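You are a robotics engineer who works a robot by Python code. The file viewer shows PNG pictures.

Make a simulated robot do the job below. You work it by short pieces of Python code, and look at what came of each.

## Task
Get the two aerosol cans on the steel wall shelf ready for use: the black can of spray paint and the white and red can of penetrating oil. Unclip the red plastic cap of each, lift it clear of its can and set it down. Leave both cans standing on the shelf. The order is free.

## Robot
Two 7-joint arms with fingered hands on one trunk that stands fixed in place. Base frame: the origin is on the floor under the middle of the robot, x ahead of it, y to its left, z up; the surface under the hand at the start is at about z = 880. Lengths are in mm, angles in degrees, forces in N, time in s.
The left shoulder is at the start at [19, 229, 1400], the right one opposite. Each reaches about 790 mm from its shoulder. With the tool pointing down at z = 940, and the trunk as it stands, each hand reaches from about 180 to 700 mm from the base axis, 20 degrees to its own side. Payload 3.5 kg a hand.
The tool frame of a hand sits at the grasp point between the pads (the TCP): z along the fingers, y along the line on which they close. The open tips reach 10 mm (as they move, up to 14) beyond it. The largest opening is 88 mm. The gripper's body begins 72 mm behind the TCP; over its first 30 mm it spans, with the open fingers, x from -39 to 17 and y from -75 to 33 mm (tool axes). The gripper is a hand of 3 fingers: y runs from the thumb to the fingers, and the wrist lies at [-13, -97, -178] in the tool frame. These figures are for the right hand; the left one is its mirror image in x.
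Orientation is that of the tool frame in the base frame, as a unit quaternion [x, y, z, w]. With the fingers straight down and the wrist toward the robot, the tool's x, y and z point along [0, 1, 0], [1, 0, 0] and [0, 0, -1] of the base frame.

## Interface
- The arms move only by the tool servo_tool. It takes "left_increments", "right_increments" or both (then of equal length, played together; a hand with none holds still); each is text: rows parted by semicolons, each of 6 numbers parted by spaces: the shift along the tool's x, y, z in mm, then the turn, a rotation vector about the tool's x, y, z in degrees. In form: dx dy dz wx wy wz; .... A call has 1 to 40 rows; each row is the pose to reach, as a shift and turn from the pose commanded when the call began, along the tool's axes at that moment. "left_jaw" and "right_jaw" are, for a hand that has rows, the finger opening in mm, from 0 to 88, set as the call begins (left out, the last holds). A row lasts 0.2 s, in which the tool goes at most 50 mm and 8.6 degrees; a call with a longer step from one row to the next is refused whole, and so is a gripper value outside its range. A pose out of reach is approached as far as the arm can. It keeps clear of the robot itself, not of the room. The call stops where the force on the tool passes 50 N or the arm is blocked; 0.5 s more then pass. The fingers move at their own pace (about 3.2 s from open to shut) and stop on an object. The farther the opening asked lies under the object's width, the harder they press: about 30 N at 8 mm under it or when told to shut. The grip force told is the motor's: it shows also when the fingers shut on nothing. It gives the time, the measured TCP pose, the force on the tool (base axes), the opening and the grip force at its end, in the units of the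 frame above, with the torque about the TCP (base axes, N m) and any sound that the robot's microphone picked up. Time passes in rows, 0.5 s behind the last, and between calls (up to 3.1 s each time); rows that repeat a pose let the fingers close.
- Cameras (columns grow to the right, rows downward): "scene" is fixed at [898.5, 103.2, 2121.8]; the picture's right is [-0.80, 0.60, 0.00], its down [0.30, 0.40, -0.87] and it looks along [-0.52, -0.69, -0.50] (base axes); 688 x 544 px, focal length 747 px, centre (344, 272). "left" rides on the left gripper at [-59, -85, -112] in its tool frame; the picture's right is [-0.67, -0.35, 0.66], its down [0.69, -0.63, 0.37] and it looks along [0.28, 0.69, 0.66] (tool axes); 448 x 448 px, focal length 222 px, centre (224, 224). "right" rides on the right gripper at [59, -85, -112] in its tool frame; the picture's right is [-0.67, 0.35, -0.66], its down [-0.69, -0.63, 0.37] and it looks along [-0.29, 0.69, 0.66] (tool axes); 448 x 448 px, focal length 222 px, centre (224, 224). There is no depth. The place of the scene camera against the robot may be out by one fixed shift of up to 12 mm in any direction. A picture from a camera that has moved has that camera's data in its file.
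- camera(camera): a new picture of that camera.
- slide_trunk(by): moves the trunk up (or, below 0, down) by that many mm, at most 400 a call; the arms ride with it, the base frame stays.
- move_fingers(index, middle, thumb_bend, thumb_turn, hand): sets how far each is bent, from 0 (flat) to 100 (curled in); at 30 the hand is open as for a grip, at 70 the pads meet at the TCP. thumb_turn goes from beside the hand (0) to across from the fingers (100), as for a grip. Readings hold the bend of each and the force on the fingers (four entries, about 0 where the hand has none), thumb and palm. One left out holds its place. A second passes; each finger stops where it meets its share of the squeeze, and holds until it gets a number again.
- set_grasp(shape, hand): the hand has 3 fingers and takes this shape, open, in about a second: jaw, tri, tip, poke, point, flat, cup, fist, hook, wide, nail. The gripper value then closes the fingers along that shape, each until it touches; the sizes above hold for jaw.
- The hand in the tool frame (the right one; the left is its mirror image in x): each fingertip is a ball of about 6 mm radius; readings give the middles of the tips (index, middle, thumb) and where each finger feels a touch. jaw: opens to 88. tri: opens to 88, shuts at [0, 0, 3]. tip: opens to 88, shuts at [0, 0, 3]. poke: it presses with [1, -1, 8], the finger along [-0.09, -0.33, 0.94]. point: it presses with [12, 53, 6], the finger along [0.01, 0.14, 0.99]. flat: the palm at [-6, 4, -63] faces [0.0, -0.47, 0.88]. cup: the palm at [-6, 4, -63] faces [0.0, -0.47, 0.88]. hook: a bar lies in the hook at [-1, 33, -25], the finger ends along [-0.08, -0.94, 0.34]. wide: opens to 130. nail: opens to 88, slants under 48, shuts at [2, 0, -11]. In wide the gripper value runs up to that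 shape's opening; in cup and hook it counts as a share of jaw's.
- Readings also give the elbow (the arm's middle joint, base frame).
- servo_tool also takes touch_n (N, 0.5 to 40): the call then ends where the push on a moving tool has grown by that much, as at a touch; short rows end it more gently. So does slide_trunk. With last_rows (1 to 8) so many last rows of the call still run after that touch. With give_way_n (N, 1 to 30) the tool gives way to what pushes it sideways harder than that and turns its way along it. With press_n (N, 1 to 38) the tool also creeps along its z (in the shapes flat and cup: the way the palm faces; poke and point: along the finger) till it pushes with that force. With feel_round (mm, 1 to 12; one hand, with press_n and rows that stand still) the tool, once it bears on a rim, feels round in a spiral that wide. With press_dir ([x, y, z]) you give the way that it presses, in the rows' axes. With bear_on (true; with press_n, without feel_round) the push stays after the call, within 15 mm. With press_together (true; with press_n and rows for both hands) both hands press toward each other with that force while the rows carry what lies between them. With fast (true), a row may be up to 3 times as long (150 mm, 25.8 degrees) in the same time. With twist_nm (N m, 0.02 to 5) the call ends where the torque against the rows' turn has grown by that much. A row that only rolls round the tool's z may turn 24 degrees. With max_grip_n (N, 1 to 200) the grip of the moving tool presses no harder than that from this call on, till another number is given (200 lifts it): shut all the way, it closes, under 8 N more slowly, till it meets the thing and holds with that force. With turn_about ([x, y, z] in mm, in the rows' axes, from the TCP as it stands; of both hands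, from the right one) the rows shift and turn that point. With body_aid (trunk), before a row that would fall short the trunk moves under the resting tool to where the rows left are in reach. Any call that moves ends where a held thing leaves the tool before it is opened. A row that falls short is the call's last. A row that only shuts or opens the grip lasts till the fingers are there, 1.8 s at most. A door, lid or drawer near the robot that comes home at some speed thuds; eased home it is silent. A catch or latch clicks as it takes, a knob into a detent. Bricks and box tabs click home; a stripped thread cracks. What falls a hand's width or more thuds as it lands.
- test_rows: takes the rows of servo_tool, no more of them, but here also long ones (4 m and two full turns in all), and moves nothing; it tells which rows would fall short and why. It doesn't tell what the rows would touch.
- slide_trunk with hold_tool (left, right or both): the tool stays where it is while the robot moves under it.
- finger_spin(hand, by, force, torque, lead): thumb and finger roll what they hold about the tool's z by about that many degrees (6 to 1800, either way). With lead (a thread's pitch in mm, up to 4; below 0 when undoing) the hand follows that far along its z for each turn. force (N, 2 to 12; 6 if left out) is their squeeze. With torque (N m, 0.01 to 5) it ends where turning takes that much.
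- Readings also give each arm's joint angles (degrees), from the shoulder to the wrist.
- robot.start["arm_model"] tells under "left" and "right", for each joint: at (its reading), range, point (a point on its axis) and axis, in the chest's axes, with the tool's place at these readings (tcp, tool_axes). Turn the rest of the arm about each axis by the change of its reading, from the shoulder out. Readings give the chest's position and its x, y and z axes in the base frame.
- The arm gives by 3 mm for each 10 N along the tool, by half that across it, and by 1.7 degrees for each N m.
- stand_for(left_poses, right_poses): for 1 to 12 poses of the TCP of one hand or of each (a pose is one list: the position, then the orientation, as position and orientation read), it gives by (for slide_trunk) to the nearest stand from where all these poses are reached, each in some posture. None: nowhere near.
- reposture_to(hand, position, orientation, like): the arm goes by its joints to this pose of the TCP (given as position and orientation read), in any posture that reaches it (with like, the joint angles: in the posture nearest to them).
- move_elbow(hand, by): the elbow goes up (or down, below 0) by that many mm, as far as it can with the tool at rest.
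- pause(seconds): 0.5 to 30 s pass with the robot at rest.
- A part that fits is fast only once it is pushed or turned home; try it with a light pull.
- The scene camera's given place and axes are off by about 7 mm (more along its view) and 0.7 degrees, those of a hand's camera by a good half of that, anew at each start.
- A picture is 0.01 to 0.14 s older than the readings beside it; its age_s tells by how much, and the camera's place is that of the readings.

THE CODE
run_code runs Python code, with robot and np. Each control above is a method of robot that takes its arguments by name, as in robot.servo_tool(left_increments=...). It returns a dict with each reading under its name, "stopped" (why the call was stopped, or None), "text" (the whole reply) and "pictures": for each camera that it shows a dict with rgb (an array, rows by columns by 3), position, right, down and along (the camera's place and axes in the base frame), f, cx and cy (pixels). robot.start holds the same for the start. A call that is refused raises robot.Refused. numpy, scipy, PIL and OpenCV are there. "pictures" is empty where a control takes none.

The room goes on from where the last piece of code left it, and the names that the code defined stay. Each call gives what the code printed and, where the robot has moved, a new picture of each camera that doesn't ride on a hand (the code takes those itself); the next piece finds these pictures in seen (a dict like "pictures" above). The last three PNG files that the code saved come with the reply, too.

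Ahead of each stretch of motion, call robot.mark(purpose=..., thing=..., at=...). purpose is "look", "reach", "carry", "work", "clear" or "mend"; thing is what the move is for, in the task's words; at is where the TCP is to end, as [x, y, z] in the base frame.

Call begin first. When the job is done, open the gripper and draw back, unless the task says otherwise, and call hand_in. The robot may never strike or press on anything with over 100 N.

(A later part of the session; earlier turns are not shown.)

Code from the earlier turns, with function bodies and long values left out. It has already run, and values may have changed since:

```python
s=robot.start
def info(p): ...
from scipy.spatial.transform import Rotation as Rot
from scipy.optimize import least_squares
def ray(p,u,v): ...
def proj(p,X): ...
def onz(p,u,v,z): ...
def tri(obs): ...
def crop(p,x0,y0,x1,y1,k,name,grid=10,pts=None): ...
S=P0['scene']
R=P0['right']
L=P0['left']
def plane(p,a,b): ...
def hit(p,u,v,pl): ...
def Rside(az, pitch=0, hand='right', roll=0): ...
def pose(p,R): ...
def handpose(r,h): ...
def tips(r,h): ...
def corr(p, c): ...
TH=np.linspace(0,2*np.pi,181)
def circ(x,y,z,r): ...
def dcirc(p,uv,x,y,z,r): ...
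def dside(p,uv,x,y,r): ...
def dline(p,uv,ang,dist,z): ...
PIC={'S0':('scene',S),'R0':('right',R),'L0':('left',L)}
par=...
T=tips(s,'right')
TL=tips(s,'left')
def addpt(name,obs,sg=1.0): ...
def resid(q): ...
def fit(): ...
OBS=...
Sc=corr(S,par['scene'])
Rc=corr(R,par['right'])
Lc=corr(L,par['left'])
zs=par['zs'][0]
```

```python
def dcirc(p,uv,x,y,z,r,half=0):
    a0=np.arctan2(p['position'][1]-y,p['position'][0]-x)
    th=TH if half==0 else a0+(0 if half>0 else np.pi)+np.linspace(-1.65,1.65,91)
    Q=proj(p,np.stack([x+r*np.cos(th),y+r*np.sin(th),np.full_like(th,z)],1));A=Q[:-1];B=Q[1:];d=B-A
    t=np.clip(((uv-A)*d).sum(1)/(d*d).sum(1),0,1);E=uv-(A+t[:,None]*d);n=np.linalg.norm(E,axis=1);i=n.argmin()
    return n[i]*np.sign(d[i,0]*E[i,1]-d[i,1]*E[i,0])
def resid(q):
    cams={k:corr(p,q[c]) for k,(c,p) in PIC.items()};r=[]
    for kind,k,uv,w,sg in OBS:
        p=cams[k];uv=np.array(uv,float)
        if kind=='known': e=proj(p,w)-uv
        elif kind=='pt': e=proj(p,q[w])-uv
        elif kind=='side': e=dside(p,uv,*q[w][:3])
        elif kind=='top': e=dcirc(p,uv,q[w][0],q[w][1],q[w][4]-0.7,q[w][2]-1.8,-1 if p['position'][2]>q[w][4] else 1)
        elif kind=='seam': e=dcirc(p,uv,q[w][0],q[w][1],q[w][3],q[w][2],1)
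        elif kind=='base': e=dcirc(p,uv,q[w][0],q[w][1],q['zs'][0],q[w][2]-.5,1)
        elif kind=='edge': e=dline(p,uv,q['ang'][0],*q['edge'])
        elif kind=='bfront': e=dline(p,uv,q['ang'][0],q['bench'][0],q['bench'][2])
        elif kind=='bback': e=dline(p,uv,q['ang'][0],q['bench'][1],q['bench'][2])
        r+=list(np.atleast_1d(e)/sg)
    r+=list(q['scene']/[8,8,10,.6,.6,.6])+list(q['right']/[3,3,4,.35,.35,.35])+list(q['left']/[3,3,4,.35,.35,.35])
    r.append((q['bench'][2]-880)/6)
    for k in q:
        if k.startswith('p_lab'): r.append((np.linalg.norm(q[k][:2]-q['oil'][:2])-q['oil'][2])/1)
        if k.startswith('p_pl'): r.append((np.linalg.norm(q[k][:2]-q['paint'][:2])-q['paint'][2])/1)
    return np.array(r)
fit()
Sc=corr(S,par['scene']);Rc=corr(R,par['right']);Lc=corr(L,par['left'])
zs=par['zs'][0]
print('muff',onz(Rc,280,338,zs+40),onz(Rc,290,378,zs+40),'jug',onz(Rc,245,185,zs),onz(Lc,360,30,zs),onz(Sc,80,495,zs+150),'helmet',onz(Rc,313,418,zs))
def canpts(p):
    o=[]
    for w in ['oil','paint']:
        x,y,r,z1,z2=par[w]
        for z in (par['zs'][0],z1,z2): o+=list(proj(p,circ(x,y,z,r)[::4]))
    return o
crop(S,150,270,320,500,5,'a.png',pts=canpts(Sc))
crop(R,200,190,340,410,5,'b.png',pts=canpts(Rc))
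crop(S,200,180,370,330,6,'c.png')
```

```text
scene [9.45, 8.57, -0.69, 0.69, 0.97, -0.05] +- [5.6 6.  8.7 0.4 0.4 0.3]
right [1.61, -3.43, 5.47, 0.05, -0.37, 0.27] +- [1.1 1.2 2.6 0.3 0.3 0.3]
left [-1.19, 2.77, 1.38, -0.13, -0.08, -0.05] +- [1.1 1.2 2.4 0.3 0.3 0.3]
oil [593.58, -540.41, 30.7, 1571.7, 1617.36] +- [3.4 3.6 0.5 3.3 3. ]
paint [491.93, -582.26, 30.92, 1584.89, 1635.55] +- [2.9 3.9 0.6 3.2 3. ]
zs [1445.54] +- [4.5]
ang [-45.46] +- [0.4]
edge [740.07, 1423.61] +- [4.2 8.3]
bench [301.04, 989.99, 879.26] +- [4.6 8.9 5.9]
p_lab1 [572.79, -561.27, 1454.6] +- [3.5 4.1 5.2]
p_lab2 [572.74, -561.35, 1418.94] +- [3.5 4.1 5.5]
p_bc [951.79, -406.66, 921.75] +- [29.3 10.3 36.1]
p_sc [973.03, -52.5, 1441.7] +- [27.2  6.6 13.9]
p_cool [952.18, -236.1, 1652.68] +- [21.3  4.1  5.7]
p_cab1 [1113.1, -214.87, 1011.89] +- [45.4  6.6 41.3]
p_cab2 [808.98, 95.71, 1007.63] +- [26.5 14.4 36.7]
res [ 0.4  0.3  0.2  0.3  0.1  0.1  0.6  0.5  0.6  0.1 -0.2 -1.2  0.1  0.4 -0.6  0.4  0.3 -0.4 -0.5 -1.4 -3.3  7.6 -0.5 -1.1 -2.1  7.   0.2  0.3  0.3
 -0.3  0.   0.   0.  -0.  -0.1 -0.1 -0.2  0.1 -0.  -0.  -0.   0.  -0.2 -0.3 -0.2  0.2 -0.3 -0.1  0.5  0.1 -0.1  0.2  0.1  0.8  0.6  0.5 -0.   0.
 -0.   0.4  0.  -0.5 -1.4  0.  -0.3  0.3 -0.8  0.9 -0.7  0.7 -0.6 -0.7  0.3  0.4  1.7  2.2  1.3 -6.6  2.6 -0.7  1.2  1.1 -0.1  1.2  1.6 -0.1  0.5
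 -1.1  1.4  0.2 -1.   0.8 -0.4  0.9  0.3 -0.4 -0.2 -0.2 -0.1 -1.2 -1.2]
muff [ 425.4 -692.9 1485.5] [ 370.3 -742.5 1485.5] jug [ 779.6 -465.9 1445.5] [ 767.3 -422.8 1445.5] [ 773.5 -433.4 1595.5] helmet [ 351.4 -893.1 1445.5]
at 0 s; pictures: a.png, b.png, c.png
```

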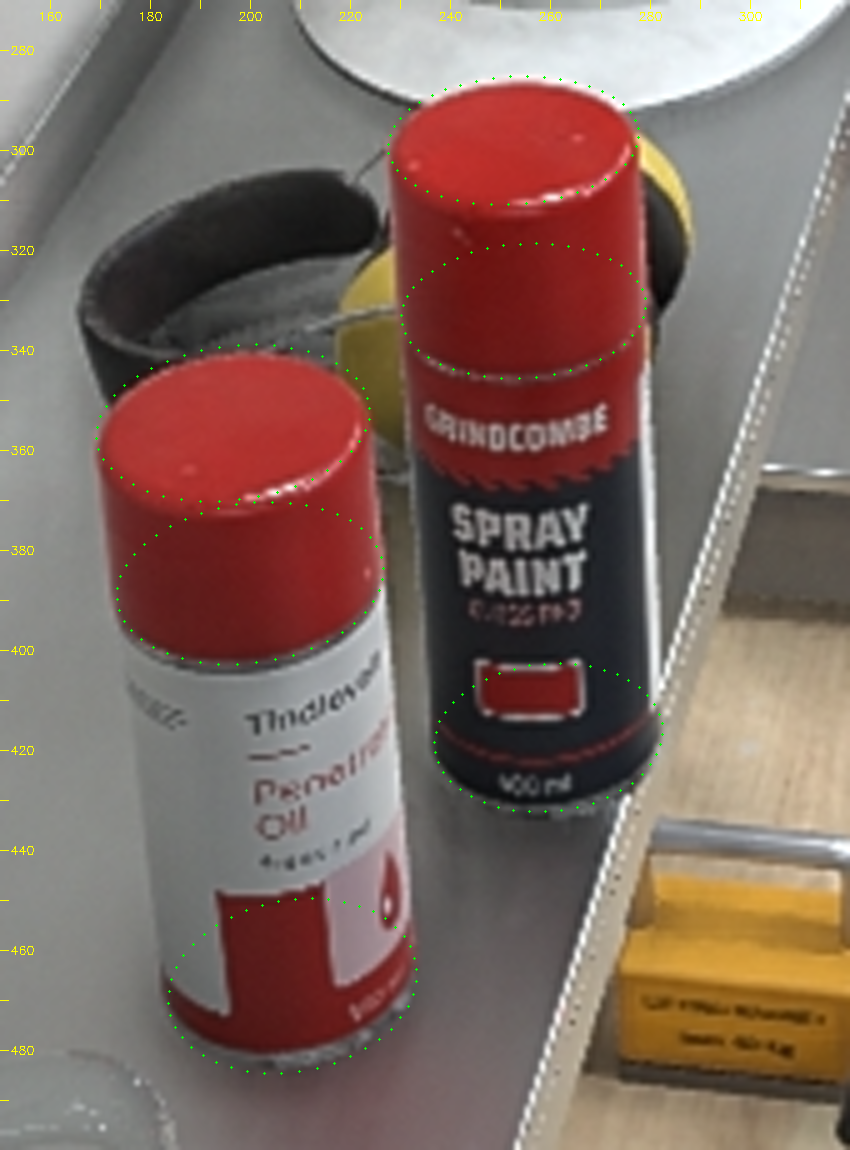

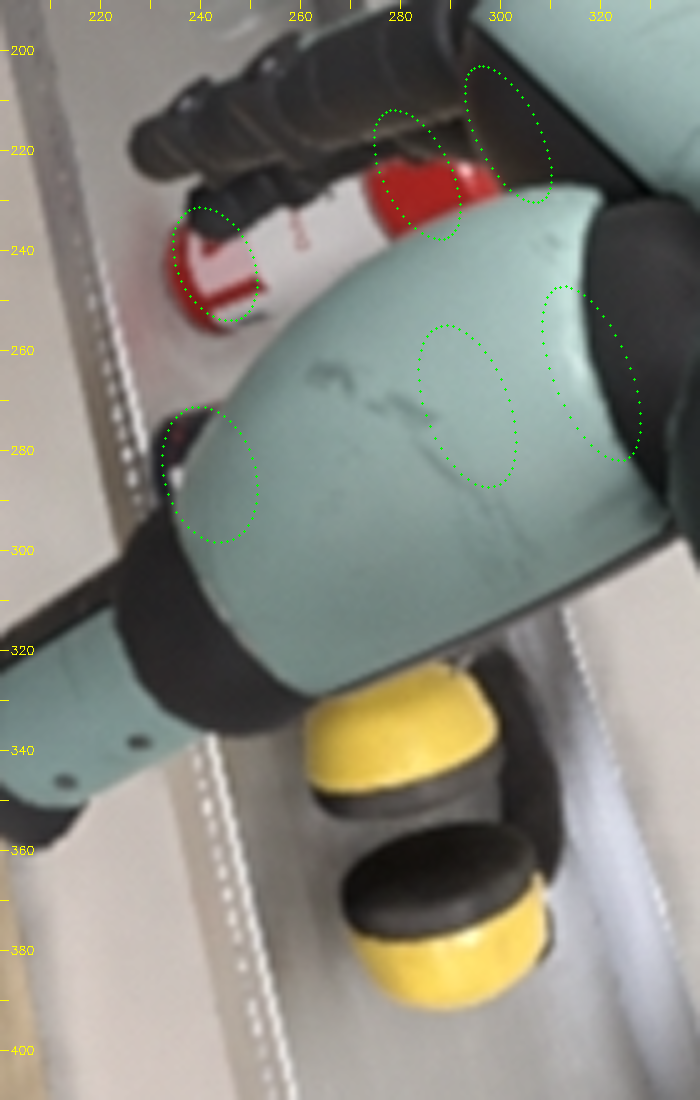

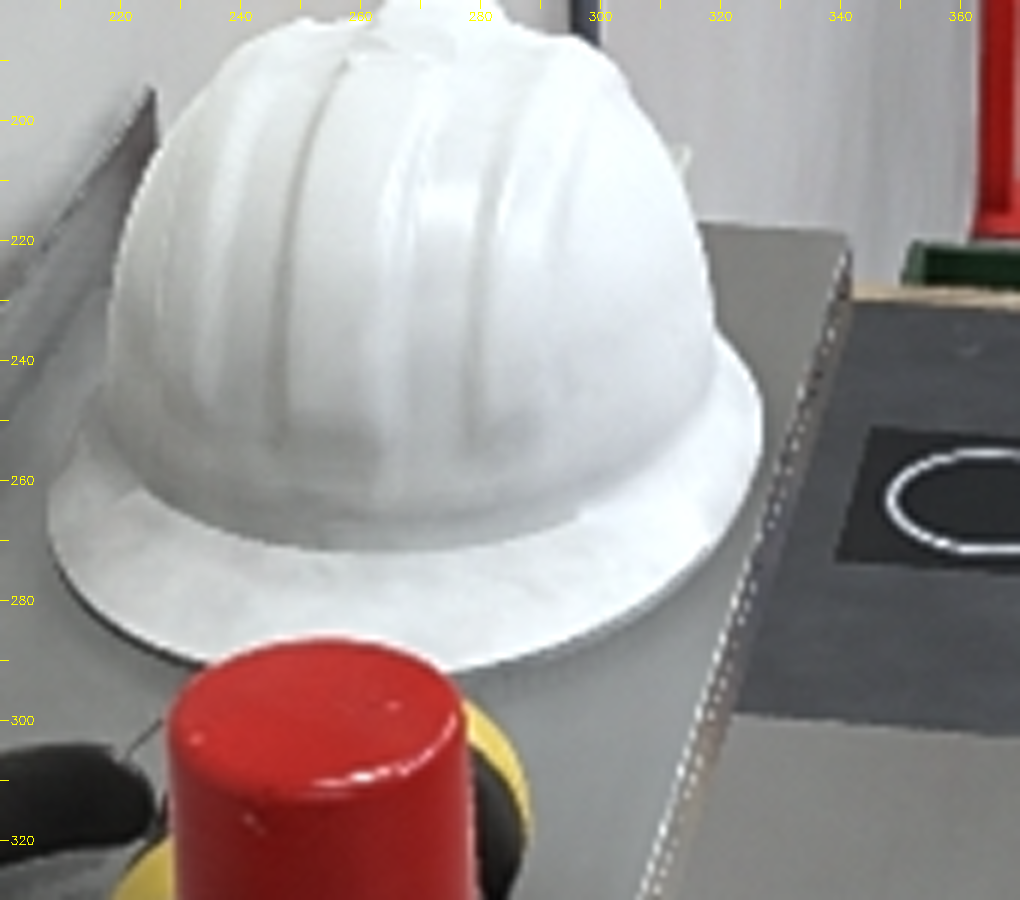

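```python
OBS=[o for o in OBS if not (o[0]=='pt' and o[3].startswith('p_lab')) and not (o[0]=='side' and o[2]==(280,222))]
del par['p_lab1'],par['p_lab2']
fit()
Sc=corr(S,par['scene']);Rc=corr(R,par['right']);Lc=corr(L,par['left'])
zs=par['zs'][0]
print('muff',onz(Rc,280,338,zs+40),onz(Rc,290,378,zs+40),'jug',onz(Rc,245,185,zs),onz(Lc,360,30,zs),onz(Sc,80,495,zs+150),'helmet',onz(Rc,313,418,zs))
crop(R,200,190,340,410,5,'b.png',pts=canpts(Rc))
```

```text
scene [11.09, 1.11, -3.65, 0.11, 0.84, -0.42] +- [5.5 5.2 8.9 0.4 0.4 0.2]
right [0.9, -3.34, 6.13, 0.02, -0.02, 0.15] +- [1.1 1.2 2.5 0.3 0.2 0.3]
left [-1.02, 2.98, 1.31, -0.05, -0.16, -0.07] +- [1.2 1.2 2.4 0.3 0.3 0.3]
oil [591.95, -545.78, 31.48, 1564.43, 1609.52] +- [3.3 3.2 0.5 3.  2.8]
paint [491.05, -585.1, 31.24, 1579.32, 1630.1] +- [2.8 3.7 0.6 3.1 2.8]
zs [1436.94] +- [4.3]
ang [-45.22] +- [0.4]
edge [736.1, 1430.96] +- [4.  7.7]
bench [298.87, 995.78, 879.98] +- [4.4 8.6 5.9]
p_bc [968.82, -414.08, 904.61] +- [30.2 10.4 37.1]
p_sc [983.42, -52.35, 1437.68] +- [27.7  6.7 14.1]
p_cool [956.68, -237.27, 1652.85] +- [21.4  4.1  5.6]
p_cab1 [1133.44, -218.17, 996.69] +- [47.1  6.7 42.7]
p_cab2 [825.32, 99.86, 987.98] +- [27.6 15.  38.2]
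res [ 0.1  0.2  0.   0.   0.1 -0.1  0.3  0.3  0.3  0.  -0.4 -1.1  0.1  0.4 -0.5  0.4  0.3 -0.5  0.1  0.1  0.1 -0.1  0.   0.   0.  -0.  -0.1 -0.1 -0.2
  0.1 -0.1 -0.1 -0.1  0.1 -0.2 -0.4 -0.3  0.2 -0.1 -0.1  0.2 -0.1  0.2 -0.1 -0.2  0.3  0.1  0.1 -0.1 -0.   0.   0.2 -0.  -0.  -0.   0.2 -0.3  0.1
 -0.7  0.7 -0.3  0.2 -0.1 -0.4  0.2  0.1 -0.3 -0.2  0.   0.  -0.3  1.4  0.1 -0.4  0.2  1.4 -0.7  0.3 -1.1  1.5  0.1 -0.1  0.4 -0.3  1.   0.3 -0.1
 -0.5 -0.2 -0. ]
muff [ 433.2 -707.  1476.9] [ 376.3 -758.3 1476.9] jug [ 797.  -472.8 1436.9] [ 780.8 -432.  1436.9] [ 773.4 -438.9 1586.9] helmet [ 356.5 -913.2 1436.9]
at 0 s; pictures: b.png
```

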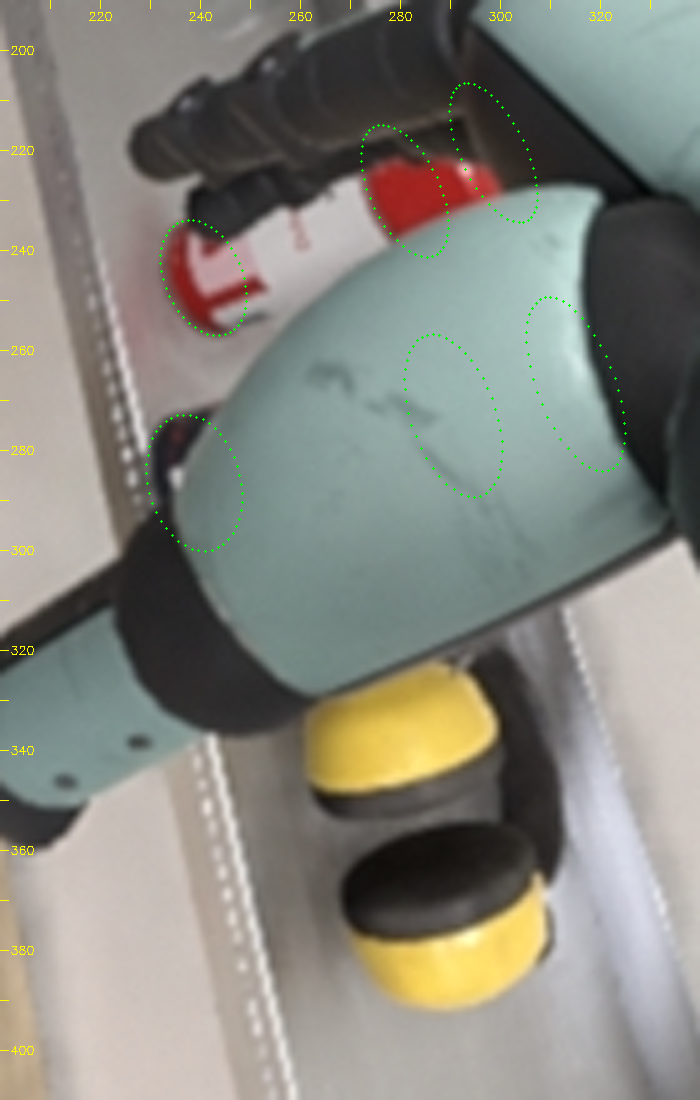

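```python
AM=s['arm_model']
last=s
def chest(r=None):
    r=r or last
    return np.array(r['chest position']),np.array(r['chest axes']).T
def fk(h,q):
    m=AM[h];Rm=np.eye(3);t=np.zeros(3);pts=[]
    for i in range(7):
        a=np.array(m['axis'][i]);a=a/np.linalg.norm(a);p=np.array(m['point'][i])
        pts.append(Rm@p+t)
        Ri=Rot.from_rotvec(a*np.radians(q[i]-m['at'][i])).as_matrix()
        t=Rm@(p-Ri@p)+t;Rm=Rm@Ri
    c,C=chest()
    return C@(Rm@np.array(m['tcp'])+t)+c,Rot.from_matrix(C@Rm@np.array(m['tool_axes']).T),np.array(pts)@C.T+c
def ik(h,p,Rr,q0,w=0.02):
    lo,hi=np.array(AM[h]['range']).T
    q0=np.clip(q0,lo+1e-3,hi-1e-3)
    def f(q):
        a,b,_=fk(h,q);return np.r_[a-p,np.degrees((b*Rr.inv()).as_rotvec())*4,(q-q0)*w]
    o=least_squares(f,q0,bounds=(lo,hi),max_nfev=60);return o.x,np.linalg.norm(o.fun[:6])
def sols(h,p,Rr,n=14):
    lo,hi=np.array(AM[h]['range']).T;rng=np.random.default_rng(0);out=[]
    for i in range(n):
        q,e=ik(h,np.array(p,float),Rr,np.array(last[h+'_joint angles']) if i==0 else rng.uniform(lo,hi),0.005)
        if e<1: out.append(q);print(i,q,'elbow',fk(h,q)[2][3],'wrist',fk(h,q)[2][5])
    return out
print(fk('right',s['right_joint angles']))
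print('paint cap');_=sols('right',[491,-585,1607],Rside(-25,20))
print('oil cap');_=sols('right',[592,-546,1588],Rside(-40,20))
```

```text
(array([ 283.4, -370.3, 1703.9]), Rotation.from_matrix(array([[-0.,  1.,  0.],
                            [ 1.,  0., -0.],
                            [-0.,  0., -1.]])), array([[  10.2, -173.3, 1363.5],
       [  17.8, -229.3, 1400.1],
       [  51.7, -208.5, 1481.3],
       [ 130.4, -187.9, 1677.8],
       [ 154.8, -237.4, 1756.3],
       [ 186. , -382.8, 1881.5],
       [ 219.2, -382.8, 1837.7]]))
paint cap
1 [ 85.4  84.2 -40.4  81.9 162.6 122.3 -93. ] elbow [ 166.5 -489.8 1471. ] wrist [ 376.6 -424.8 1655.9]
5 [ 130.6   11.8  105.3   82.8 -104.4  -33.9   73.7] elbow [ 260.4 -174.2 1576.7] wrist [ 376.6 -424.8 1655.9]
6 [ -26.7  139.1   36.5   71.9 -142.3   88.6  -56.1] elbow [ 100.5 -432.6 1576.7] wrist [ 376.6 -424.7 1655.9]
7 [ -19.   147.    17.5   72.4 -126.9   77.7  -48.5] elbow [  95.  -402.9 1602.7] wrist [ 376.6 -424.7 1655.9]
10 [ 112.7   10.8   81.    82.9   77.    56.9 -135.8] elbow [ 306.  -191.6 1503.5] wrist [ 376.6 -424.7 1655.9]
11 [  77.7   39.9   24.8   81.4   -0.2 -114.   120. ] elbow [ 302.2 -367.3 1384.4] wrist [ 376.6 -424.8 1656. ]
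12 [  86.6   84.8  -42.5   82.    67.8 -121.7  172. ] elbow [ 164.  -490.1 1474. ] wrist [ 376.6 -424.7 1655.9]
13 [ 142.8   17.7  122.8   82.5 -147.1  -20.8   95.8] elbow [ 217.  -187.8 1625.3] wrist [ 376.6 -424.8 1656. ]
oil cap
1 [104.4  57.1 -68.9  42.8 158.7 118.2 -78.4] elbow [ 267.4 -377.2 1506.4] wrist [ 523.  -361.6 1636.9]
5 [ 110.1   16.7   85.    42.9 -112.7  -69.7  136.9] elbow [ 311.3 -226.3 1497.5] wrist [ 523.  -361.6 1637. ]
7 [ 93.1  29.1  26.3  42.1  79.4  98.4 -97.1] elbow [ 320.4 -293.7 1444.7] wrist [ 523.  -361.6 1636.9]
10 [102.7  18.9  63.8  42.7  48.9  78.9 -89.5] elbow [ 319.9 -243.7 1471.2] wrist [ 523.  -361.6 1636.9]
11 [  91.5   33.9   13.2   42.   -24.3 -104.9  148.5] elbow [ 315.9 -313.  1443.7] wrist [ 523.  -361.6 1636.9]
12 [  93.2   48.2  -27.2   42.1   22.2 -118.2  167.3] elbow [ 293.2 -360.  1464.5] wrist [ 523.  -361.6 1636.9]
13 [ 114.5   16.7   96.9   42.9 -128.   -65.8  140. ] elbow [ 304.3 -221.6 1513.9] wrist [ 523.  -361.6 1637. ]
at 0 s; pictures: none, as the robot has not moved
```

```python
from scipy.spatial.transform import Slerp
CMD={h:handpose(s,h) for h in('left','right')}
def path(start,wps,vmax=40,wmax=7.5,n=None,blend=25,ease=True):
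    # wps: list of (pos,Rot); corners rounded; eased ends
    ps=np.array([start[0]]+[np.array(w[0],float) for w in wps]);Rs=Rot.concatenate([start[1]]+[w[1] for w in wps])
    seg=[max(np.linalg.norm(ps[i+1]-ps[i])/vmax,np.degrees((Rs[i+1]*Rs[i].inv()).magnitude())/wmax,1e-3) for i in range(len(ps)-1)]
    u=np.r_[0,np.cumsum(seg)];sl=Slerp(u,Rs)
    if n is None: n=int(np.ceil(u[-1]+(2 if ease else 0)))
    w=np.ones(n)
    if ease and n>=4: w[0]=w[-1]=.33;w[1]=w[-2]=.7
    uu=np.minimum(np.cumsum(w)/w.sum()*u[-1],u[-1])
    lin=lambda t:np.array([np.interp(t,u,ps[:,k]) for k in range(3)])
    out=[]
    for t in uu:
        b=min(blend/vmax,t,u[-1]-t)
        out.append((np.mean([lin(x) for x in np.linspace(t-b,t+b,9)],0),sl(t)))
    return out
def rows(h,poses,start=None):
    p0,R0=start or CMD[h]
    return '; '.join(' '.join('%.2f'%v for v in np.r_[R0.inv().apply(p-p0),np.degrees((R0.inv()*Rr).as_rotvec())]) for p,Rr in poses)
def show(r,hs=('left','right')):
    print('t',r.get('clock'),'stopped',r['stopped'],[l for l in r['text'].split('\n') if 'sound' in l or 'heard' in l])
    for h in hs:
        print(h,*[k+'='+str(r.get(h+'_'+k)) for k in('position','contact_force','ft_torque','grip_width','grip_force','finger forces','fingertips','joint angles','elbow')])
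def go(left=None,right=None,**kw):
    global last
    a={}
    if left: a['left_increments']=rows('left',left)
    if right: a['right_increments']=rows('right',right)
    r=robot.servo_tool(**a,**kw);last=r
    for h,ps in(('left',left),('right',right)):
        if ps:
            m=handpose(r,h)
            print(h,'err',m[0]-ps[-1][0],np.degrees((m[1]*ps[-1][1].inv()).as_rotvec()))
            CMD[h]=m if r['stopped'] else ps[-1]
    show(r,[h for h,ps in(('left',left),('right',right)) if ps]);return r
def sim(h,poses,q=None,every=3):
    q=np.array(last[h+'_joint angles'] if q is None else q)
    for i,(p,Rr) in enumerate(poses):
        q,e=ik(h,p,Rr,q,0.1)
        if i%every==0 or i==len(poses)-1 or e>2: print(i,p,q,'e%.1f'%e,'elb',fk(h,q)[2][3])
    return q
def snap(cam,key):
    p=robot.camera(camera=cam)['pictures'][cam];PIC[key]=(cam,p);return p
RP=Rside(-25,15)
capP=np.array([491,-585,1607.])
pre=capP+RP.apply([0,0,-95])
pp=path(CMD['right'],[(pre,RP)]);print(len(pp))
q=sim('right',pp)
print(robot.test_rows(right_increments=rows('right',pp+[(capP,RP),(capP+[0,0,60],RP)]))['text'])
```

```text
20
0 [ 289.2 -374.4 1701.5] [156.2  19.8  87.7  63.3   7.5 152.5  61.4] e0.0 elb [ 138.6 -188.8 1674.5]
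3 [ 307.3 -400.6 1690.9] [144.9  19.1  72.1  75.3  25.4 153.1  67.6] e0.1 elb [ 187.2 -191.9 1648.4]
6 [ 327.3 -429.6 1679. ] [130.4  21.2  58.4  87.5  40.2 158.4  76.7] e0.0 elb [ 243.3 -214.  1603.9]
9 [ 347.4 -458.7 1667.2] [113.7  26.2  46.9  97.5  54.4 164.   93.7] e0.1 elb [ 290.  -257.2 1540.2]
12 [ 367.5 -487.8 1655.4] [ 94.8  35.8  35.2 104.   73.8 164.  126.3] e0.2 elb [ 307.3 -327.2 1461.6]
15 [ 387.6 -516.9 1643.5] [ 79.8  45.2  25.4 105.7  93.6 151.8 171.4] e0.2 elb [ 290.4 -387.4 1404.2]
16 [ 394.3 -526.5 1639.6] [ 77.1  50.7  20.  105.   85.7 164.  172. ] e15.5 elb [ 275.2 -411.1 1402.4]
17 [ 400.9 -536.2 1635.6] [ 78.5  47.3  21.1 104.3  77.4 164.  172. ] e31.3 elb [ 285.2 -396.2 1402.3]
18 [ 405.6 -543.  1632.9] [ 79.4  45.4  21.9 103.8  72.4 164.  172. ] e43.8 elb [ 290.5 -387.5 1403. ]
19 [ 407.8 -546.2 1631.6] [ 79.8  44.7  22.3 103.6  70.3 164.  172. ] e50.0 elb [ 292.5 -383.8 1403.5]
right hand would fall short: row 17, 18, 19, 20, 21, 22 (row 17: joint 7 at its end (1 is at the shoulder); short by 9.0 mm and 5.0 degrees; another posture of the arm reaches the last pose; with body_aid the robot looks for a place from which the rows are in reach)
right fingertips at the last pose, as now bent (base frame): [[470.0, -630.0, 1673.0], [467.0, -629.0, 1659.0], [510.0, -539.0, 1668.0]]
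at 0 s; pictures: scene
```

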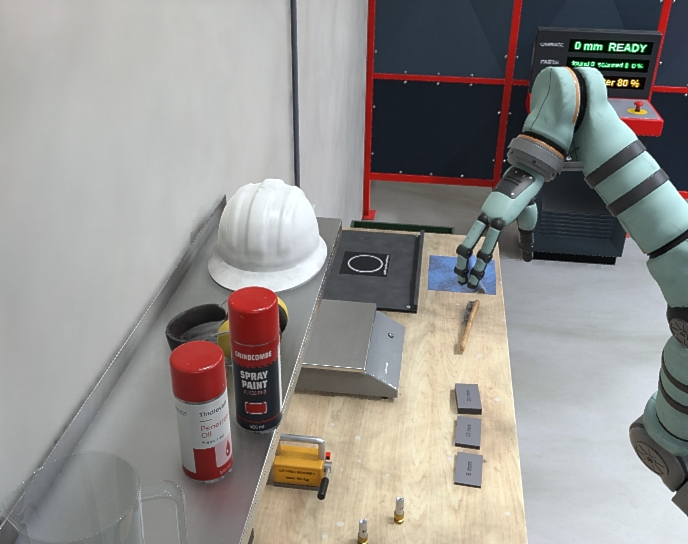

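```python
def margin(h,q):
    lo,hi=np.array(AM[h]['range']).T;return min((q-lo).min(),(hi-q).min())
for pitch in (0,15):
  keys=[('pre',np.array([491,-585,1607.])+Rside(-25,pitch).apply([0,0,-95]),Rside(-25,pitch)),('capP',[491,-585,1607],Rside(-25,pitch)),('up',[491,-585,1660],Rside(-25,pitch)),
   ('set1',[690,-410,1465],Rside(-20,pitch)),('capO',[592,-546,1588],Rside(-45,pitch)),('set2',[642,-469,1460],Rside(-30,pitch)),
   ('bodyO',[592,-546,1520],Rside(-45,pitch)),('bodyP',[491,-585,1535],Rside(-25,pitch)),('front',[450,-220,1400],Rside(25,pitch)),('front2',[420,-130,1250],Rside(50,pitch))]
  for q0 in ([78,40,25,81,0,-114,120],[90,30,40,85,100,100,-140]):
    q=np.array(q0,float);print('pitch',pitch,q0)
    for nm,p,Rr in keys:
        q,e=ik('right',np.array(p,float),Rr,q,0.03);print('  ',nm,q,'e%.1f'%e,'m%.0f'%margin('right',q),'elb',fk('right',q)[2][3])
```

```text
pitch 0 [78, 40, 25, 81, 0, -114, 120]
   pre [  64.2   34.3   29.4  114.2    1.7 -113.2  120.5] e0.0 m30 elb [ 294.4 -364.7 1307.7]
   capP [ 64.6  39.8  24.3  92.7  -3.7 -96.4 127.9] e0.0 m44 elb [ 286.5 -385.9 1322.1]
   up [ 74.2  42.7  21.6  84.6  -4.1 -96.7 126.4] e0.0 m46 elb [ 293.7 -383.5 1373.3]
   set1 [ 67.2  21.9   1.1  61.8 -27.3 -85.4 164.2] e0.0 m8 elb [ 316.3 -287.8 1296.7]
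   capO [ 80.7  33.9   6.4  51.5 -32.6 -97.9 163.1] e0.0 m9 elb [ 318.3 -326.7 1388.1]
   set2 [ 62.3  24.9   4.1  68.7 -28.3 -92.9 165. ] e0.0 m7 elb [ 305.1 -311.5 1277.8]
   bodyO [ 69.7  31.5   7.6  61.  -32.2 -99.5 165.9] e0.0 m6 elb [ 311.5 -333.4 1327.5]
   bodyP [ 50.1  40.7  22.4 100.6   0.5 -97.5 137.6] e0.0 m34 elb [ 251.1 -408.3 1261.5]
   front [ 28.2   2.8  -1.2 144.   10.5 -99.8 128.6] e5.1 m0 elb [ 182.5 -239.8 1110.8]
   front2 [ -1.9  16.6 -17.5 139.5   6.3 -51.4 124. ] e0.0 m5 elb [  26.7 -318.7 1071.7]
pitch 0 [90, 30, 40, 85, 100, 100, -140]
   pre [  73.2   20.5   39.6  114.7  105.3   97.6 -139.8] e0.0 m29 elb [ 322.5 -289.8 1324.8]
   capP [  73.5   25.    39.5   93.3  111.3   81.6 -119.3] e0.0 m48 elb [ 319.3 -311.3 1334.2]
   up [  82.    28.8   37.6   85.1  108.7   82.6 -119.9] e0.0 m52 elb [ 321.7 -315.3 1385.1]
   set1 [ 68.7  12.4  17.9  61.9  92.8  74.5 -67. ] e0.0 m35 elb [ 318.9 -246.  1290.4]
   capO [ 82.3  27.   21.1  51.6  77.   88.9 -75.6] e0.0 m50 elb [ 325.8 -298.3 1385.4]
   set2 [ 64.   15.8  18.   68.8  88.1  82.  -70.9] e0.0 m39 elb [ 310.7 -271.  1271.4]
   bodyO [ 71.4  24.   20.8  61.1  78.1  89.6 -74. ] e0.0 m47 elb [ 319.9 -301.  1323.4]
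   bodyP [  54.3   32.    29.5  100.9  117.9   90.5 -107.5] e0.0 m43 elb [ 274.3 -368.5 1257. ]
   front [  28.2    1.4   -0.7  144.   129.2   99.1 -113.9] e5.1 m0 elb [ 181.4 -232.7 1110.2]
   front2 [ -3.5  10.9 -15.  139.4 164.   50.7 -91.7] e0.0 m0 elb [  18.4 -290.7 1065.3]
pitch 15 [78, 40, 25, 81, 0, -114, 120]
   pre [  78.9   35.2   28.6  101.9    1.3 -126.3  114.2] e0.0 m38 elb [ 311.4 -346.3 1381.4]
   capP [  74.5   39.4   25.2   85.    -1.  -109.8  121. ] e0.0 m51 elb [ 300.6 -370.1 1368. ]
   up [  84.4   42.6   21.7   74.9   -2.3 -108.8  120.5] e0.0 m51 elb [ 299.  -367.6 1421.9]
   set1 [ 74.   21.1   5.7  57.  -17.9 -94.8 152.8] e0.0 m19 elb [ 325.8 -275.1 1331.2]
   capO [  91.    34.5    7.7   39.   -25.1 -105.8  157.8] e0.0 m14 elb [ 316.  -313.7 1442.2]
   set2 [  69.    24.3    7.8   64.6  -18.3 -103.1  155.1] e0.0 m17 elb [ 317.4 -300.3 1310.8]
   bodyO [  77.6   31.7   10.    54.   -23.2 -108.8  158.6] e0.0 m13 elb [ 319.2 -323.1 1368.6]
   bodyP [  60.2   38.7   24.9   95.2    5.  -111.7  127.7] e0.0 m44 elb [ 279.8 -387.6 1299.5]
   front [  39.8   -1.1    4.3  143.5   25.5 -129.6  127.4] e0.0 m1 elb [ 228.1 -210.8 1147.4]
   front2 [  4.9  12.  -13.8 143.6  22.9 -79.8 116.5] e0.0 m0 elb [  64.9 -295.6 1070.8]
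pitch 15 [90, 30, 40, 85, 100, 100, -140]
   pre [  87.9   21.6   41.1  102.5   88.9  106.5 -155.4] e0.0 m17 elb [ 329.5 -272.2 1403.8]
   capP [  83.3   25.5   41.8   85.6   99.    93.2 -134.7] e0.0 m37 elb [ 325.7 -299.3 1385.9]
   up [  91.9   29.7   39.4   75.4   96.4   93.6 -133.3] e0.0 m39 elb [ 319.3 -304.9 1437.6]
   set1 [ 76.7  11.   25.7  57.2  91.7  83.2 -86.1] e0.0 m34 elb [ 328.2 -230.3 1329.6]
   capO [ 92.5  28.9  23.9  39.2  75.1  98.3 -88.1] e0.0 m37 elb [ 321.2 -292.6 1441.8]
   set2 [ 71.4  15.2  23.3  64.8  87.6  91.9 -89.9] e0.0 m38 elb [ 323.  -258.6 1308.2]
   bodyO [ 79.6  24.8  24.3  54.2  77.1  99.4 -90.1] e0.0 m48 elb [ 326.6 -293.5 1367.3]
   bodyP [  65.7   28.7   34.3   95.6  107.1  101.9 -129.9] e0.0 m42 elb [ 304.  -339.1 1302.9]
   front [  39.5    4.3    2.   143.5  112.7  132.9 -142.8] e0.0 m1 elb [ 231.6 -237.6 1148.8]
   front2 [   1.6   -6.6   -7.   143.4  160.2   80.5 -130.4] e0.1 m1 elb [  46.5 -202.6 1065.5]
at 0 s; pictures: none, as the robot has not moved
```

```python
RP=Rside(-30,15)
for back,up in((150,0),):
  pre=capP+RP.apply([0,0,-back])+[0,0,up]
  for q0 in ([75,35,28,105,105,115,-140],[78,35,28,102,0,-126,114]):
    q1,e=ik('right',pre,RP,np.array(q0,float),0.03);print(pre,q1,e)
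    qa=np.array(last['right_joint angles'])
    for t in np.linspace(0,1,11):
        a,b,pts=fk('right',qa+(q1-qa)*t);print('  %.1f'%t,a,'z',np.round(b.apply([0,0,1]),2).tolist(),'wr',pts[5],'elb',pts[3])
```

```text
[ 365.5 -512.6 1645.8] [  87.3   24.1   31.5  107.9   76.3  121.1 -162.8] 0.018615815846223675
  0.0 [ 283.4 -370.3 1703.9] z [0.0, -0.0, -1.0] wr [ 186.  -382.8 1881.5] elb [ 130.4 -187.9 1677.8]
  0.1 [ 295.5 -411.4 1676.2] z [0.01, -0.23, -0.97] wr [ 202.2 -403.9 1856.2] elb [ 163.2 -194.6 1663.3]
  0.2 [ 303.6 -451.7 1654.2] z [0.06, -0.46, -0.89] wr [ 212.1 -419.3 1832.4] elb [ 193.9 -202.1 1645.2]
  0.3 [ 308.5 -489.  1639.6] z [0.13, -0.67, -0.74] wr [ 217.9 -428.4 1810.7] elb [ 222.3 -210.2 1623.8]
  0.4 [ 311.5 -520.6 1633.3] z [0.23, -0.81, -0.53] wr [ 221.3 -431.1 1791.4] elb [ 248.  -219.  1599.4]
  0.5 [ 314.3 -544.1 1634.6] z [0.35, -0.88, -0.31] wr [ 224.1 -427.5 1774.1] elb [ 270.6 -228.4 1572.1]
  0.6 [ 318.7 -557.1 1641. ] z [0.49, -0.86, -0.11] wr [ 227.9 -418.2 1757.8] elb [ 289.8 -238.3 1542.5]
  0.7 [ 326.1 -559.  1649. ] z [0.64, -0.77, 0.01] wr [ 233.4 -403.9 1741.4] elb [ 305.4 -248.6 1510.7]
  0.8 [ 337.  -550.5 1654.3] z [0.77, -0.64, 0.02] wr [ 241.2 -385.6 1723.7] elb [ 317.2 -259.2 1477.1]
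  0.9 [ 350.7 -534.  1653.7] z [0.85, -0.53, -0.09] wr [ 251.1 -364.3 1703.4] elb [ 324.8 -269.9 1442.2]
  1.0 [ 365.5 -512.6 1645.8] z [0.84, -0.48, -0.26] wr [ 262.4 -341.1 1679.6] elb [ 328.1 -280.8 1406.5]
[ 365.5 -512.6 1645.8] [  83.2   32.    25.2  107.6   -4.8 -134.4  113.7] 0.003235375287510034
  0.0 [ 283.4 -370.3 1703.9] z [0.0, -0.0, -1.0] wr [ 186.  -382.8 1881.5] elb [ 130.4 -187.9 1677.8]
  0.1 [ 227.9 -480.9 1666.4] z [-0.36, -0.29, -0.89] wr [ 200.4 -410.2 1854.5] elb [ 164.5 -199.  1663. ]
  0.2 [ 150.1 -557.7 1682.6] z [-0.71, -0.43, -0.56] wr [ 207.5 -430.2 1829.6] elb [ 196.3 -210.8 1644.4]
  0.3 [  87.  -590.9 1744.9] z [-0.91, -0.41, -0.08] wr [ 209.9 -442.2 1807.7] elb [ 225.1 -223.4 1622.1]
  0.4 [  68.3 -585.4 1829. ] z [-0.86, -0.28, 0.42] wr [ 210.2 -446.  1789.1] elb [ 250.7 -236.6 1596.6]
  0.5 [ 104.7 -557.  1902.1] z [-0.57, -0.11, 0.82] wr [ 210.9 -442.  1773.1] elb [ 272.7 -250.3 1568.2]
  0.6 [ 184.3 -525.4 1935.6] z [-0.1, 0.01, 0.99] wr [ 214.  -430.9 1758.6] elb [ 290.8 -264.5 1537.3]
  0.7 [ 278.6 -505.3 1915.3] z [0.4, 0.03, 0.92] wr [ 220.6 -413.8 1743.8] elb [ 304.7 -278.9 1504.4]
  0.8 [ 354.  -501.7 1845.7] z [0.79, -0.08, 0.61] wr [ 231.3 -392.2 1726.9] elb [ 314.1 -293.5 1470. ]
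  0.9 [ 385.6 -508.5 1746.8] z [0.95, -0.27, 0.18] wr [ 245.6 -367.4 1706. ] elb [ 319.  -308.3 1434.5]
  1.0 [ 365.5 -512.6 1645.8] z [0.84, -0.48, -0.26] wr [ 262.4 -341.2 1679.7] elb [ 319.  -322.9 1398.5]
at 0 s; pictures: none, as the robot has not moved
```

```python
RP=Rside(-30,10)
pre=capP+RP.apply([0,0,-140])
q1,e=ik('right',pre,RP,np.array([75,35,28,105,100,112,-140.]),0.03);print(pre,q1,e)
robot.mark(purpose='reach',thing='red cap of the black can of spray paint',at=capP.tolist())
r=robot.reposture_to(hand='right',position=pre.tolist(),orientation=RP.as_quat().tolist(),like=q1.tolist());last=r
print(r['text'])
CMD['right']=(pre,RP)
r1=r
R1=snap('right','R1');S1=snap('scene','S1')
crop(R1,0,0,448,448,2,'a.png',20,pts=canpts(corr(R1,par['right'])))
```

```text
[ 371.6 -516.1 1631.3] [  80.6   25.    30.5  112.3   82.9  119.3 -156.2] 0.013368481232031267
Traceback (most recent call last):
  File "code14", line 6, in <module>
    r=robot.reposture_to(hand='right',position=pre.tolist(),orientation=RP.as_quat().tolist(),like=q1.tolist());last=r
Refused: it found no way there; nothing moved
at 0 s; pictures: scene
```

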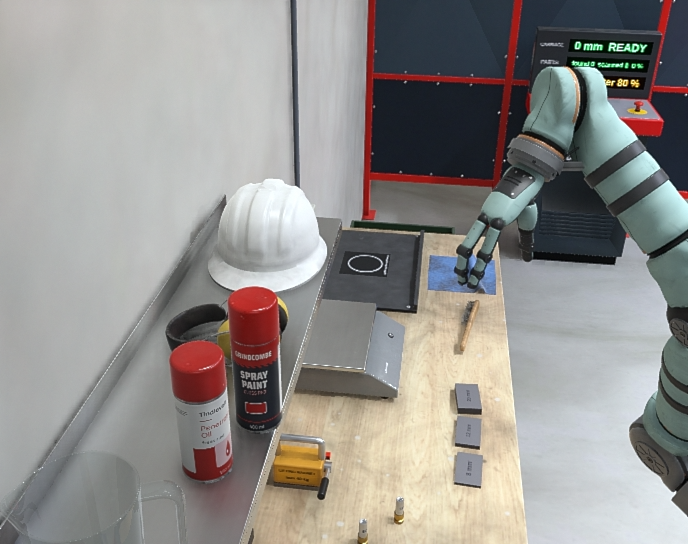

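```python
def jpath(h,q1,end,m=12):
    qa=np.array(last[h+'_joint angles']);a0,b0,_=fk(h,qa);a1,b1,_=fk(h,q1);w=[]
    for t in np.linspace(0,1,m+1)[1:]:
        a,b,_=fk(h,qa+(q1-qa)*t);w.append((a+(1-t)*(CMD[h][0]-a0)+t*(end[0]-a1),b))
    w[-1]=end;return w
for az,pt,back in((-30,10,140),(-30,10,110),(-30,0,120)):
    RP=Rside(az,pt);pre=capP+RP.apply([0,0,-back])
    q1,e=ik('right',pre,RP,np.array([72,35,28,105,100,112,-135.]),0.03)
    pp=path(CMD['right'],jpath('right',q1,(pre,RP)));print(len(pp),q1)
    q=sim('right',pp,every=5)
    print(robot.test_rows(right_increments=rows('right',pp+[(capP,RP),(capP+[0,0,60],RP)]))['text'])
```

```text
34 [  80.5   25.2   30.4  112.3   82.9  119.6 -156.3]
0 [ 289.1 -377.2 1698.3] [156.9  20.1  89.9  62.5   6.3 151.   58.8] e0.0 elb [ 136.1 -190.2 1675.8]
5 [ 310.7 -458.6 1645. ] [151.6  20.1  92.   72.2  21.7 126.1  33.2] e0.0 elb [ 163.4 -193.9 1663. ]
10 [ 316.7 -525.  1620.3] [150.3  18.1  95.6  81.5  30.4 101.4   5.4] e0.0 elb [ 172.  -185.1 1656.8]
15 [ 319.  -561.9 1622. ] [150.9  14.6  99.4  89.9  35.4  78.3 -21.6] e0.0 elb [ 171.4 -166.3 1653.2]
20 [ 326.7 -570.1 1633.5] [152.9  10.2 104.5  97.5  38.1  55.9 -46.9] e0.0 elb [ 163.9 -142.3 1650.4]
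25 [ 342.1 -556.3 1641.2] [156.3   6.  111.8 104.5  37.2  33.6 -68.8] e0.0 elb [ 149.1 -118.7 1649.2]
30 [ 362.8 -528.9 1636.3] [158.8   1.9 119.4 111.   30.2  13.5 -84.7] e0.0 elb [ 138.4  -96.2 1643.5]
33 [ 371.6 -516.1 1631.3] [159.    0.  121.6 113.5  26.    6.4 -89.8] e0.0 elb [ 137.6  -86.9 1638.6]
right hand would fall short: row 26, 27, 28, 29, 30, 31, 32, 33, 34, 35, 36 (row 26: joint 7 at its end (1 is at the shoulder); short by 1.0 mm and 55.0 degrees; another posture of the arm reaches the last pose; with body_aid the robot looks for a place from which the rows are in reach)
right fingertips at the last pose, as now bent (base frame): [[466.0, -628.0, 1673.0], [464.0, -628.0, 1659.0], [514.0, -541.0, 1668.0]]
34 [  77.1   28.9   28.8  107.6   87.9  118.9 -149. ]
0 [ 289.5 -377.6 1698.2] [156.8  20.1  89.8  62.5   6.4 151.   58.9] e0.0 elb [ 136.4 -190.5 1675.6]
5 [ 314.6 -464.6 1643.3] [150.6  20.8  91.6  71.4  22.8 125.7  33.6] e0.0 elb [ 167.9 -198.4 1661.1]
10 [ 322.  -535.3 1618.8] [148.5  19.3  94.9  80.   31.9 100.7   6.1] e0.0 elb [ 180.  -192.6 1653.1]
15 [ 326.  -574.5 1621.5] [148.3  16.   98.5  87.6  36.9  77.8 -20.5] e0.0 elb [ 183.2 -175.9 1648.1]
20 [ 337.4 -583.9 1633.5] [149.5  11.8 103.5  94.5  39.5  55.8 -45.5] e0.0 elb [ 180.1 -153.4 1644.2]
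25 [ 358.1 -571.  1640.6] [152.2   7.9 110.8 100.8  38.9  33.6 -67.6] e0.0 elb [ 169.7 -131.  1642.7]
30 [ 385.4 -543.7 1632.8] [154.2   4.2 118.8 106.7  32.1  13.5 -83.8] e0.0 elb [ 161.9 -110.5 1638.2]
33 [ 397.2 -530.8 1626.1] [154.3   2.6 121.4 108.8  28.    6.5 -89.1] e0.0 elb [ 161.9 -102.3 1634. ]
right hand would fall short: row 26, 27, 28, 29, 30, 31, 32, 33, 34, 35 (row 26: the arm is stretched; short by 4.0 mm and 249.0 degrees; another posture of the arm reaches the last pose; with body_aid the robot looks for a place from which the rows are in reach)
right fingertips at the last pose, as now bent (base frame): [[466.0, -628.0, 1673.0], [464.0, -628.0, 1659.0], [514.0, -541.0, 1668.0]]
34 [  66.4   29.6   27.4  117.5   96.3  114.5 -137.4]
0 [ 290.3 -378.8 1696.6] [156.5  20.1  89.7  62.7   6.7 150.8  58.8] e0.0 elb [ 137.7 -190.6 1675.1]
5 [ 318.7 -479.1 1624.1] [147.5  20.7  90.4  74.5  26.1 123.   32.8] e0.0 elb [ 182.  -200.7 1652.9]
10 [ 318.2 -554.7 1593.5] [143.6  18.5  92.4  85.2  37.9  96.5   5.4] e0.0 elb [ 201.5 -192.8 1638.5]
15 [ 314.4 -592.8 1597.6] [142.   14.1  94.6  94.2  46.   72.7 -21.4] e0.0 elb [ 210.7 -172.1 1627.1]
20 [ 322.3 -597.2 1613. ] [142.2   8.5  98.8 102.2  53.3  49.7 -48. ] e0.1 elb [ 211.6 -143.8 1617.3]
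25 [ 343.1 -577.9 1622.8] [146.8   3.8 108.4 109.6  61.9  23.7 -76.1] e0.1 elb [ 193.1 -116.3 1619.9]
30 [ 373.7 -541.8 1614.6] [157.5   4.6 126.5 116.1  56.2  -8.6 -91.1] e0.1 elb [ 148.6 -108.7 1644.7]
33 [ 387.1 -525.  1607. ] [158.2   3.8 130.1 118.5  49.9 -16.9 -93.6] e0.0 elb [ 146.  -103.6 1643.5]
right hand would fall short: row 27, 28, 29, 30, 31, 32, 33, 34, 35, 36 (row 27: the arm is stretched; short by 3.0 mm and 216.0 degrees; another posture of the arm reaches the last pose; with body_aid the robot looks for a place from which the rows are in reach)
right fingertips at the last pose, as now bent (base frame): [[465.0, -627.0, 1673.0], [465.0, -629.0, 1659.0], [514.0, -541.0, 1668.0]]
at 0 s; pictures: scene
```

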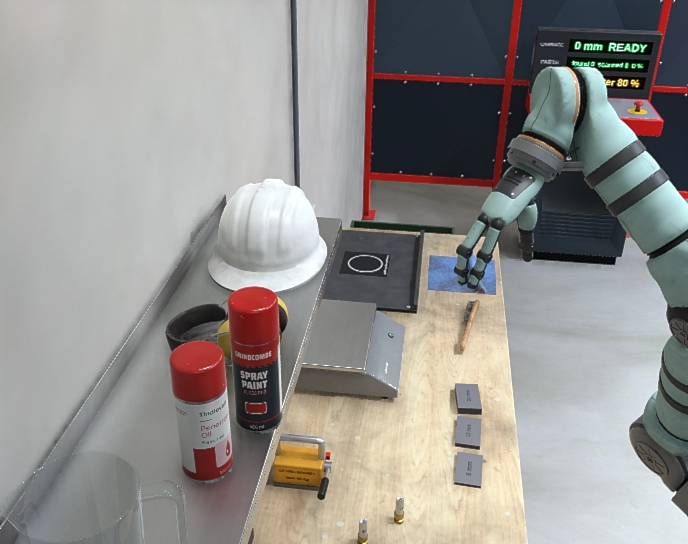

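```python
def sweep(h,q1):
    qa=np.array(last[h+'_joint angles']);A=np.array([fk(h,qa+(q1-qa)*t)[0] for t in np.linspace(0,1,21)])
    d=A[-1]-A[0];t=np.clip((A-A[0])@d/(d@d),0,1);dev=np.linalg.norm(A-A[0]-t[:,None]*d,axis=1).max()
    return 'dev %.0f sink %.0f mincan %.0f'%(dev,min(A[0,2],A[-1,2])-A[:,2].min(),np.linalg.norm(A[:,:2]-capP[:2],axis=1).min())
for az,pt,back in((-30,10,140),(-35,0,130),(-40,0,130),(-40,5,130),(-45,0,130)):
    RP=Rside(az,pt);pre=capP+RP.apply([0,0,-back])
    for q0 in ([72,35,28,105,100,112,-135.],[60,45,10,110,100,130,-110.]):
        q1,e=ik('right',pre,RP,np.array(q0),0.03);print(az,pt,pre,q1,sweep('right',q1))
```

```text
-30 10 [ 371.6 -516.1 1631.3] [  80.5   25.2   30.4  112.3   82.9  119.6 -156.3] dev 74 sink 13 mincan 138
-30 10 [ 371.6 -516.1 1631.3] [  75.4   35.9   22.8  112.    81.9  135.9 -158.6] dev 102 sink 16 mincan 138
-35 0 [ 384.5 -510.4 1607. ] [  67.2   27.    24.   116.9   87.7  114.3 -135.8] dev 108 sink 8 mincan 130
-35 0 [ 384.5 -510.4 1607. ] [  62.3   41.2   15.3  116.6   86.9  133.2 -136.8] dev 144 sink 9 mincan 130
-40 0 [ 391.4 -501.4 1607. ] [  67.6   25.7   20.7  113.5   80.6  113.7 -131.5] dev 117 sink 1 mincan 130
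-40 0 [ 391.4 -501.4 1607. ] [  64.3   37.2   12.9  113.3   79.5  130.3 -134.5] dev 144 sink 1 mincan 130
-40 5 [ 391.8 -501.8 1618.3] [  73.4   24.3   22.5  109.7   76.8  115.4 -138. ] dev 106 sink 1 mincan 129
-40 5 [ 391.8 -501.8 1618.3] [  70.2   34.2   15.2  109.5   75.9  130.5 -141.6] dev 129 sink 1 mincan 129
-45 0 [ 399.1 -493.1 1607. ] [  68.3   24.7   17.7  109.3   73.6  114.1 -127.5] dev 123 sink 0 mincan 130
-45 0 [ 399.1 -493.1 1607. ] [  65.9   34.2   10.7  109.1   72.6  128.5 -131.4] dev 144 sink 0 mincan 130
at 0 s; pictures: none, as the robot has not moved
```

```python
RP=Rside(-35,0)
pre=capP+RP.apply([0,0,-130])+[0,0,15]
q1,e=ik('right',pre,RP,np.array([72,35,28,105,100,112,-135.]),0.03);print(pre,q1,e,sweep('right',q1))
robot.mark(purpose='reach',thing='red cap of the black can of spray paint',at=capP.tolist())
r=robot.reposture_to(hand='right',position=pre.tolist(),orientation=RP.as_quat().tolist(),like=q1.tolist());last=r
print(r['text'])
CMD['right']=(pre,RP)
r1=r
R1=snap('right','R1');S1=snap('scene','S1')
crop(R1,0,0,448,448,2,'a.png',20,pts=canpts(corr(R1,par['right'])))
```

```text
[ 384.5 -510.4 1622. ] [  69.9   27.8   23.7  114.7   87.4  114.4 -136.6] 0.006114046580550316 dev 109 sink 16 mincan 130
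Traceback (most recent call last):
  File "code17", line 6, in <module>
    r=robot.reposture_to(hand='right',position=pre.tolist(),orientation=RP.as_quat().tolist(),like=q1.tolist());last=r
Refused: it found no way there; nothing moved
at 0 s; pictures: scene
```

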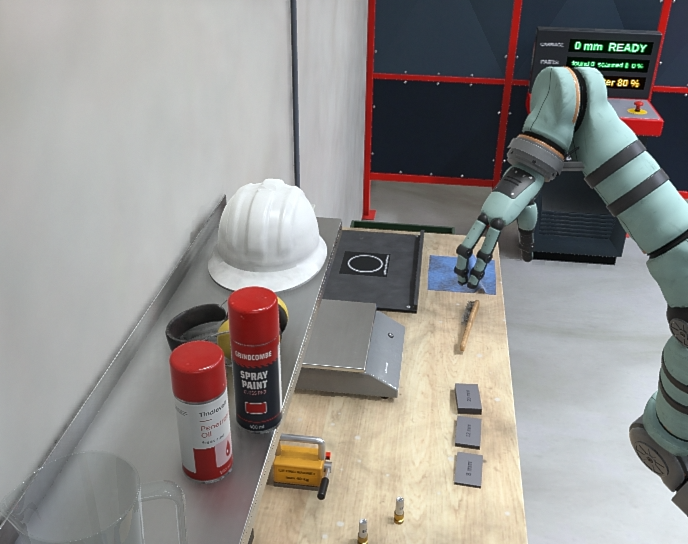

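```python
pp=path(CMD['right'],jpath('right',q1,(pre,RP)))
for i,x in enumerate(rows('right',pp).split(';')):
    v=np.array(x.split(),float);print(i+1,v,'%.0f'%np.linalg.norm(v[3:]))
print(robot.test_rows(right_increments=rows('right',pp))['text'])
```

```text
1 [-7.4  2.5  5.6  0.2 -1.8 -1.6] 2
2 [-23.1   8.   17.6   0.8  -5.6  -4.8] 7
3 [-44.9  14.4  33.6   1.7 -11.1  -9.5] 15
4 [-65.7  18.8  47.8   2.8 -16.8 -13.9] 22
5 [-85.3  21.7  60.2   4.2 -22.5 -18.2] 29
6 [-103.6   23.1   70.6    5.9  -28.2  -22.3] 36
7 [-120.6   23.7   79.2    7.8  -33.8  -26.4] 44
8 [-135.9   23.3   85.7   10.2  -39.4  -30.4] 51
9 [-150.2   22.6   90.9   12.7  -44.9  -34.4] 58
10 [-162.5   21.4   93.8   15.8  -50.1  -38.5] 65
11 [-174.    20.2   96.1   19.   -55.2  -42.5] 72
12 [-183.3   19.1   96.5   22.6  -60.   -46.6] 79
13 [-191.6   18.1   96.    26.5  -64.7  -50.7] 86
14 [-198.8   17.4   95.    30.4  -69.1  -54.9] 93
15 [-203.7   17.3   92.7   34.9  -73.   -59.2] 100
16 [-208.2   17.4   90.1   39.4  -76.9  -63.5] 107
17 [-211.2   18.1   87.3   44.2  -80.4  -67.9] 114
18 [-212.3   19.7   84.    49.2  -83.5  -72.4] 121
19 [-213.3   21.4   80.6   54.4  -86.3  -77. ] 128
20 [-212.9   23.8   77.5   59.8  -88.8  -81.6] 135
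21 [-210.8   27.3   74.5   65.4  -90.7  -86.3] 141
22 [-208.6   30.8   71.6   71.1  -92.5  -91.1] 148
23 [-205.5   34.8   69.1   77.   -93.8  -95.9] 155
24 [-200.9   39.9   67.6   83.1  -94.4 -100.8] 161
25 [-196.1   45.    66.1   89.3  -94.7 -105.8] 168
26 [-191.    50.4   65.1   95.7  -94.7 -110.7] 174
27 [-184.7   56.6   65.5 -101.5   93.1  114.9] 179
28 [-177.9   63.    66.4 -100.8   85.4  111.7] 173
29 [-171.1   69.4   67.3  -99.8   78.   108.3] 167
30 [-163.7   76.1   69.7  -98.7   70.6  104.9] 160
31 [-155.7   83.1   73.3  -97.4   63.3  101.5] 154
32 [-147.7   90.1   77.   -96.    56.1   98. ] 148
33 [-142.    95.    79.6  -94.8   51.2   95.4] 144
34 [-139.4   97.3   80.8  -94.2   49.    94.2] 142
right hand would fall short: row 27, 28, 29, 30, 31, 32, 33, 34 (row 27: joint 6 at its end (1 is at the shoulder); short by 6.0 mm and 235.0 degrees; another posture of the arm reaches the last pose; with body_aid the robot looks for a place from which the rows are in reach)
right fingertips at the last pose, as now bent (base frame): [[355.0, -551.0, 1628.0], [355.0, -552.0, 1614.0], [411.0, -469.0, 1623.0]]
at 0 s; pictures: scene
```

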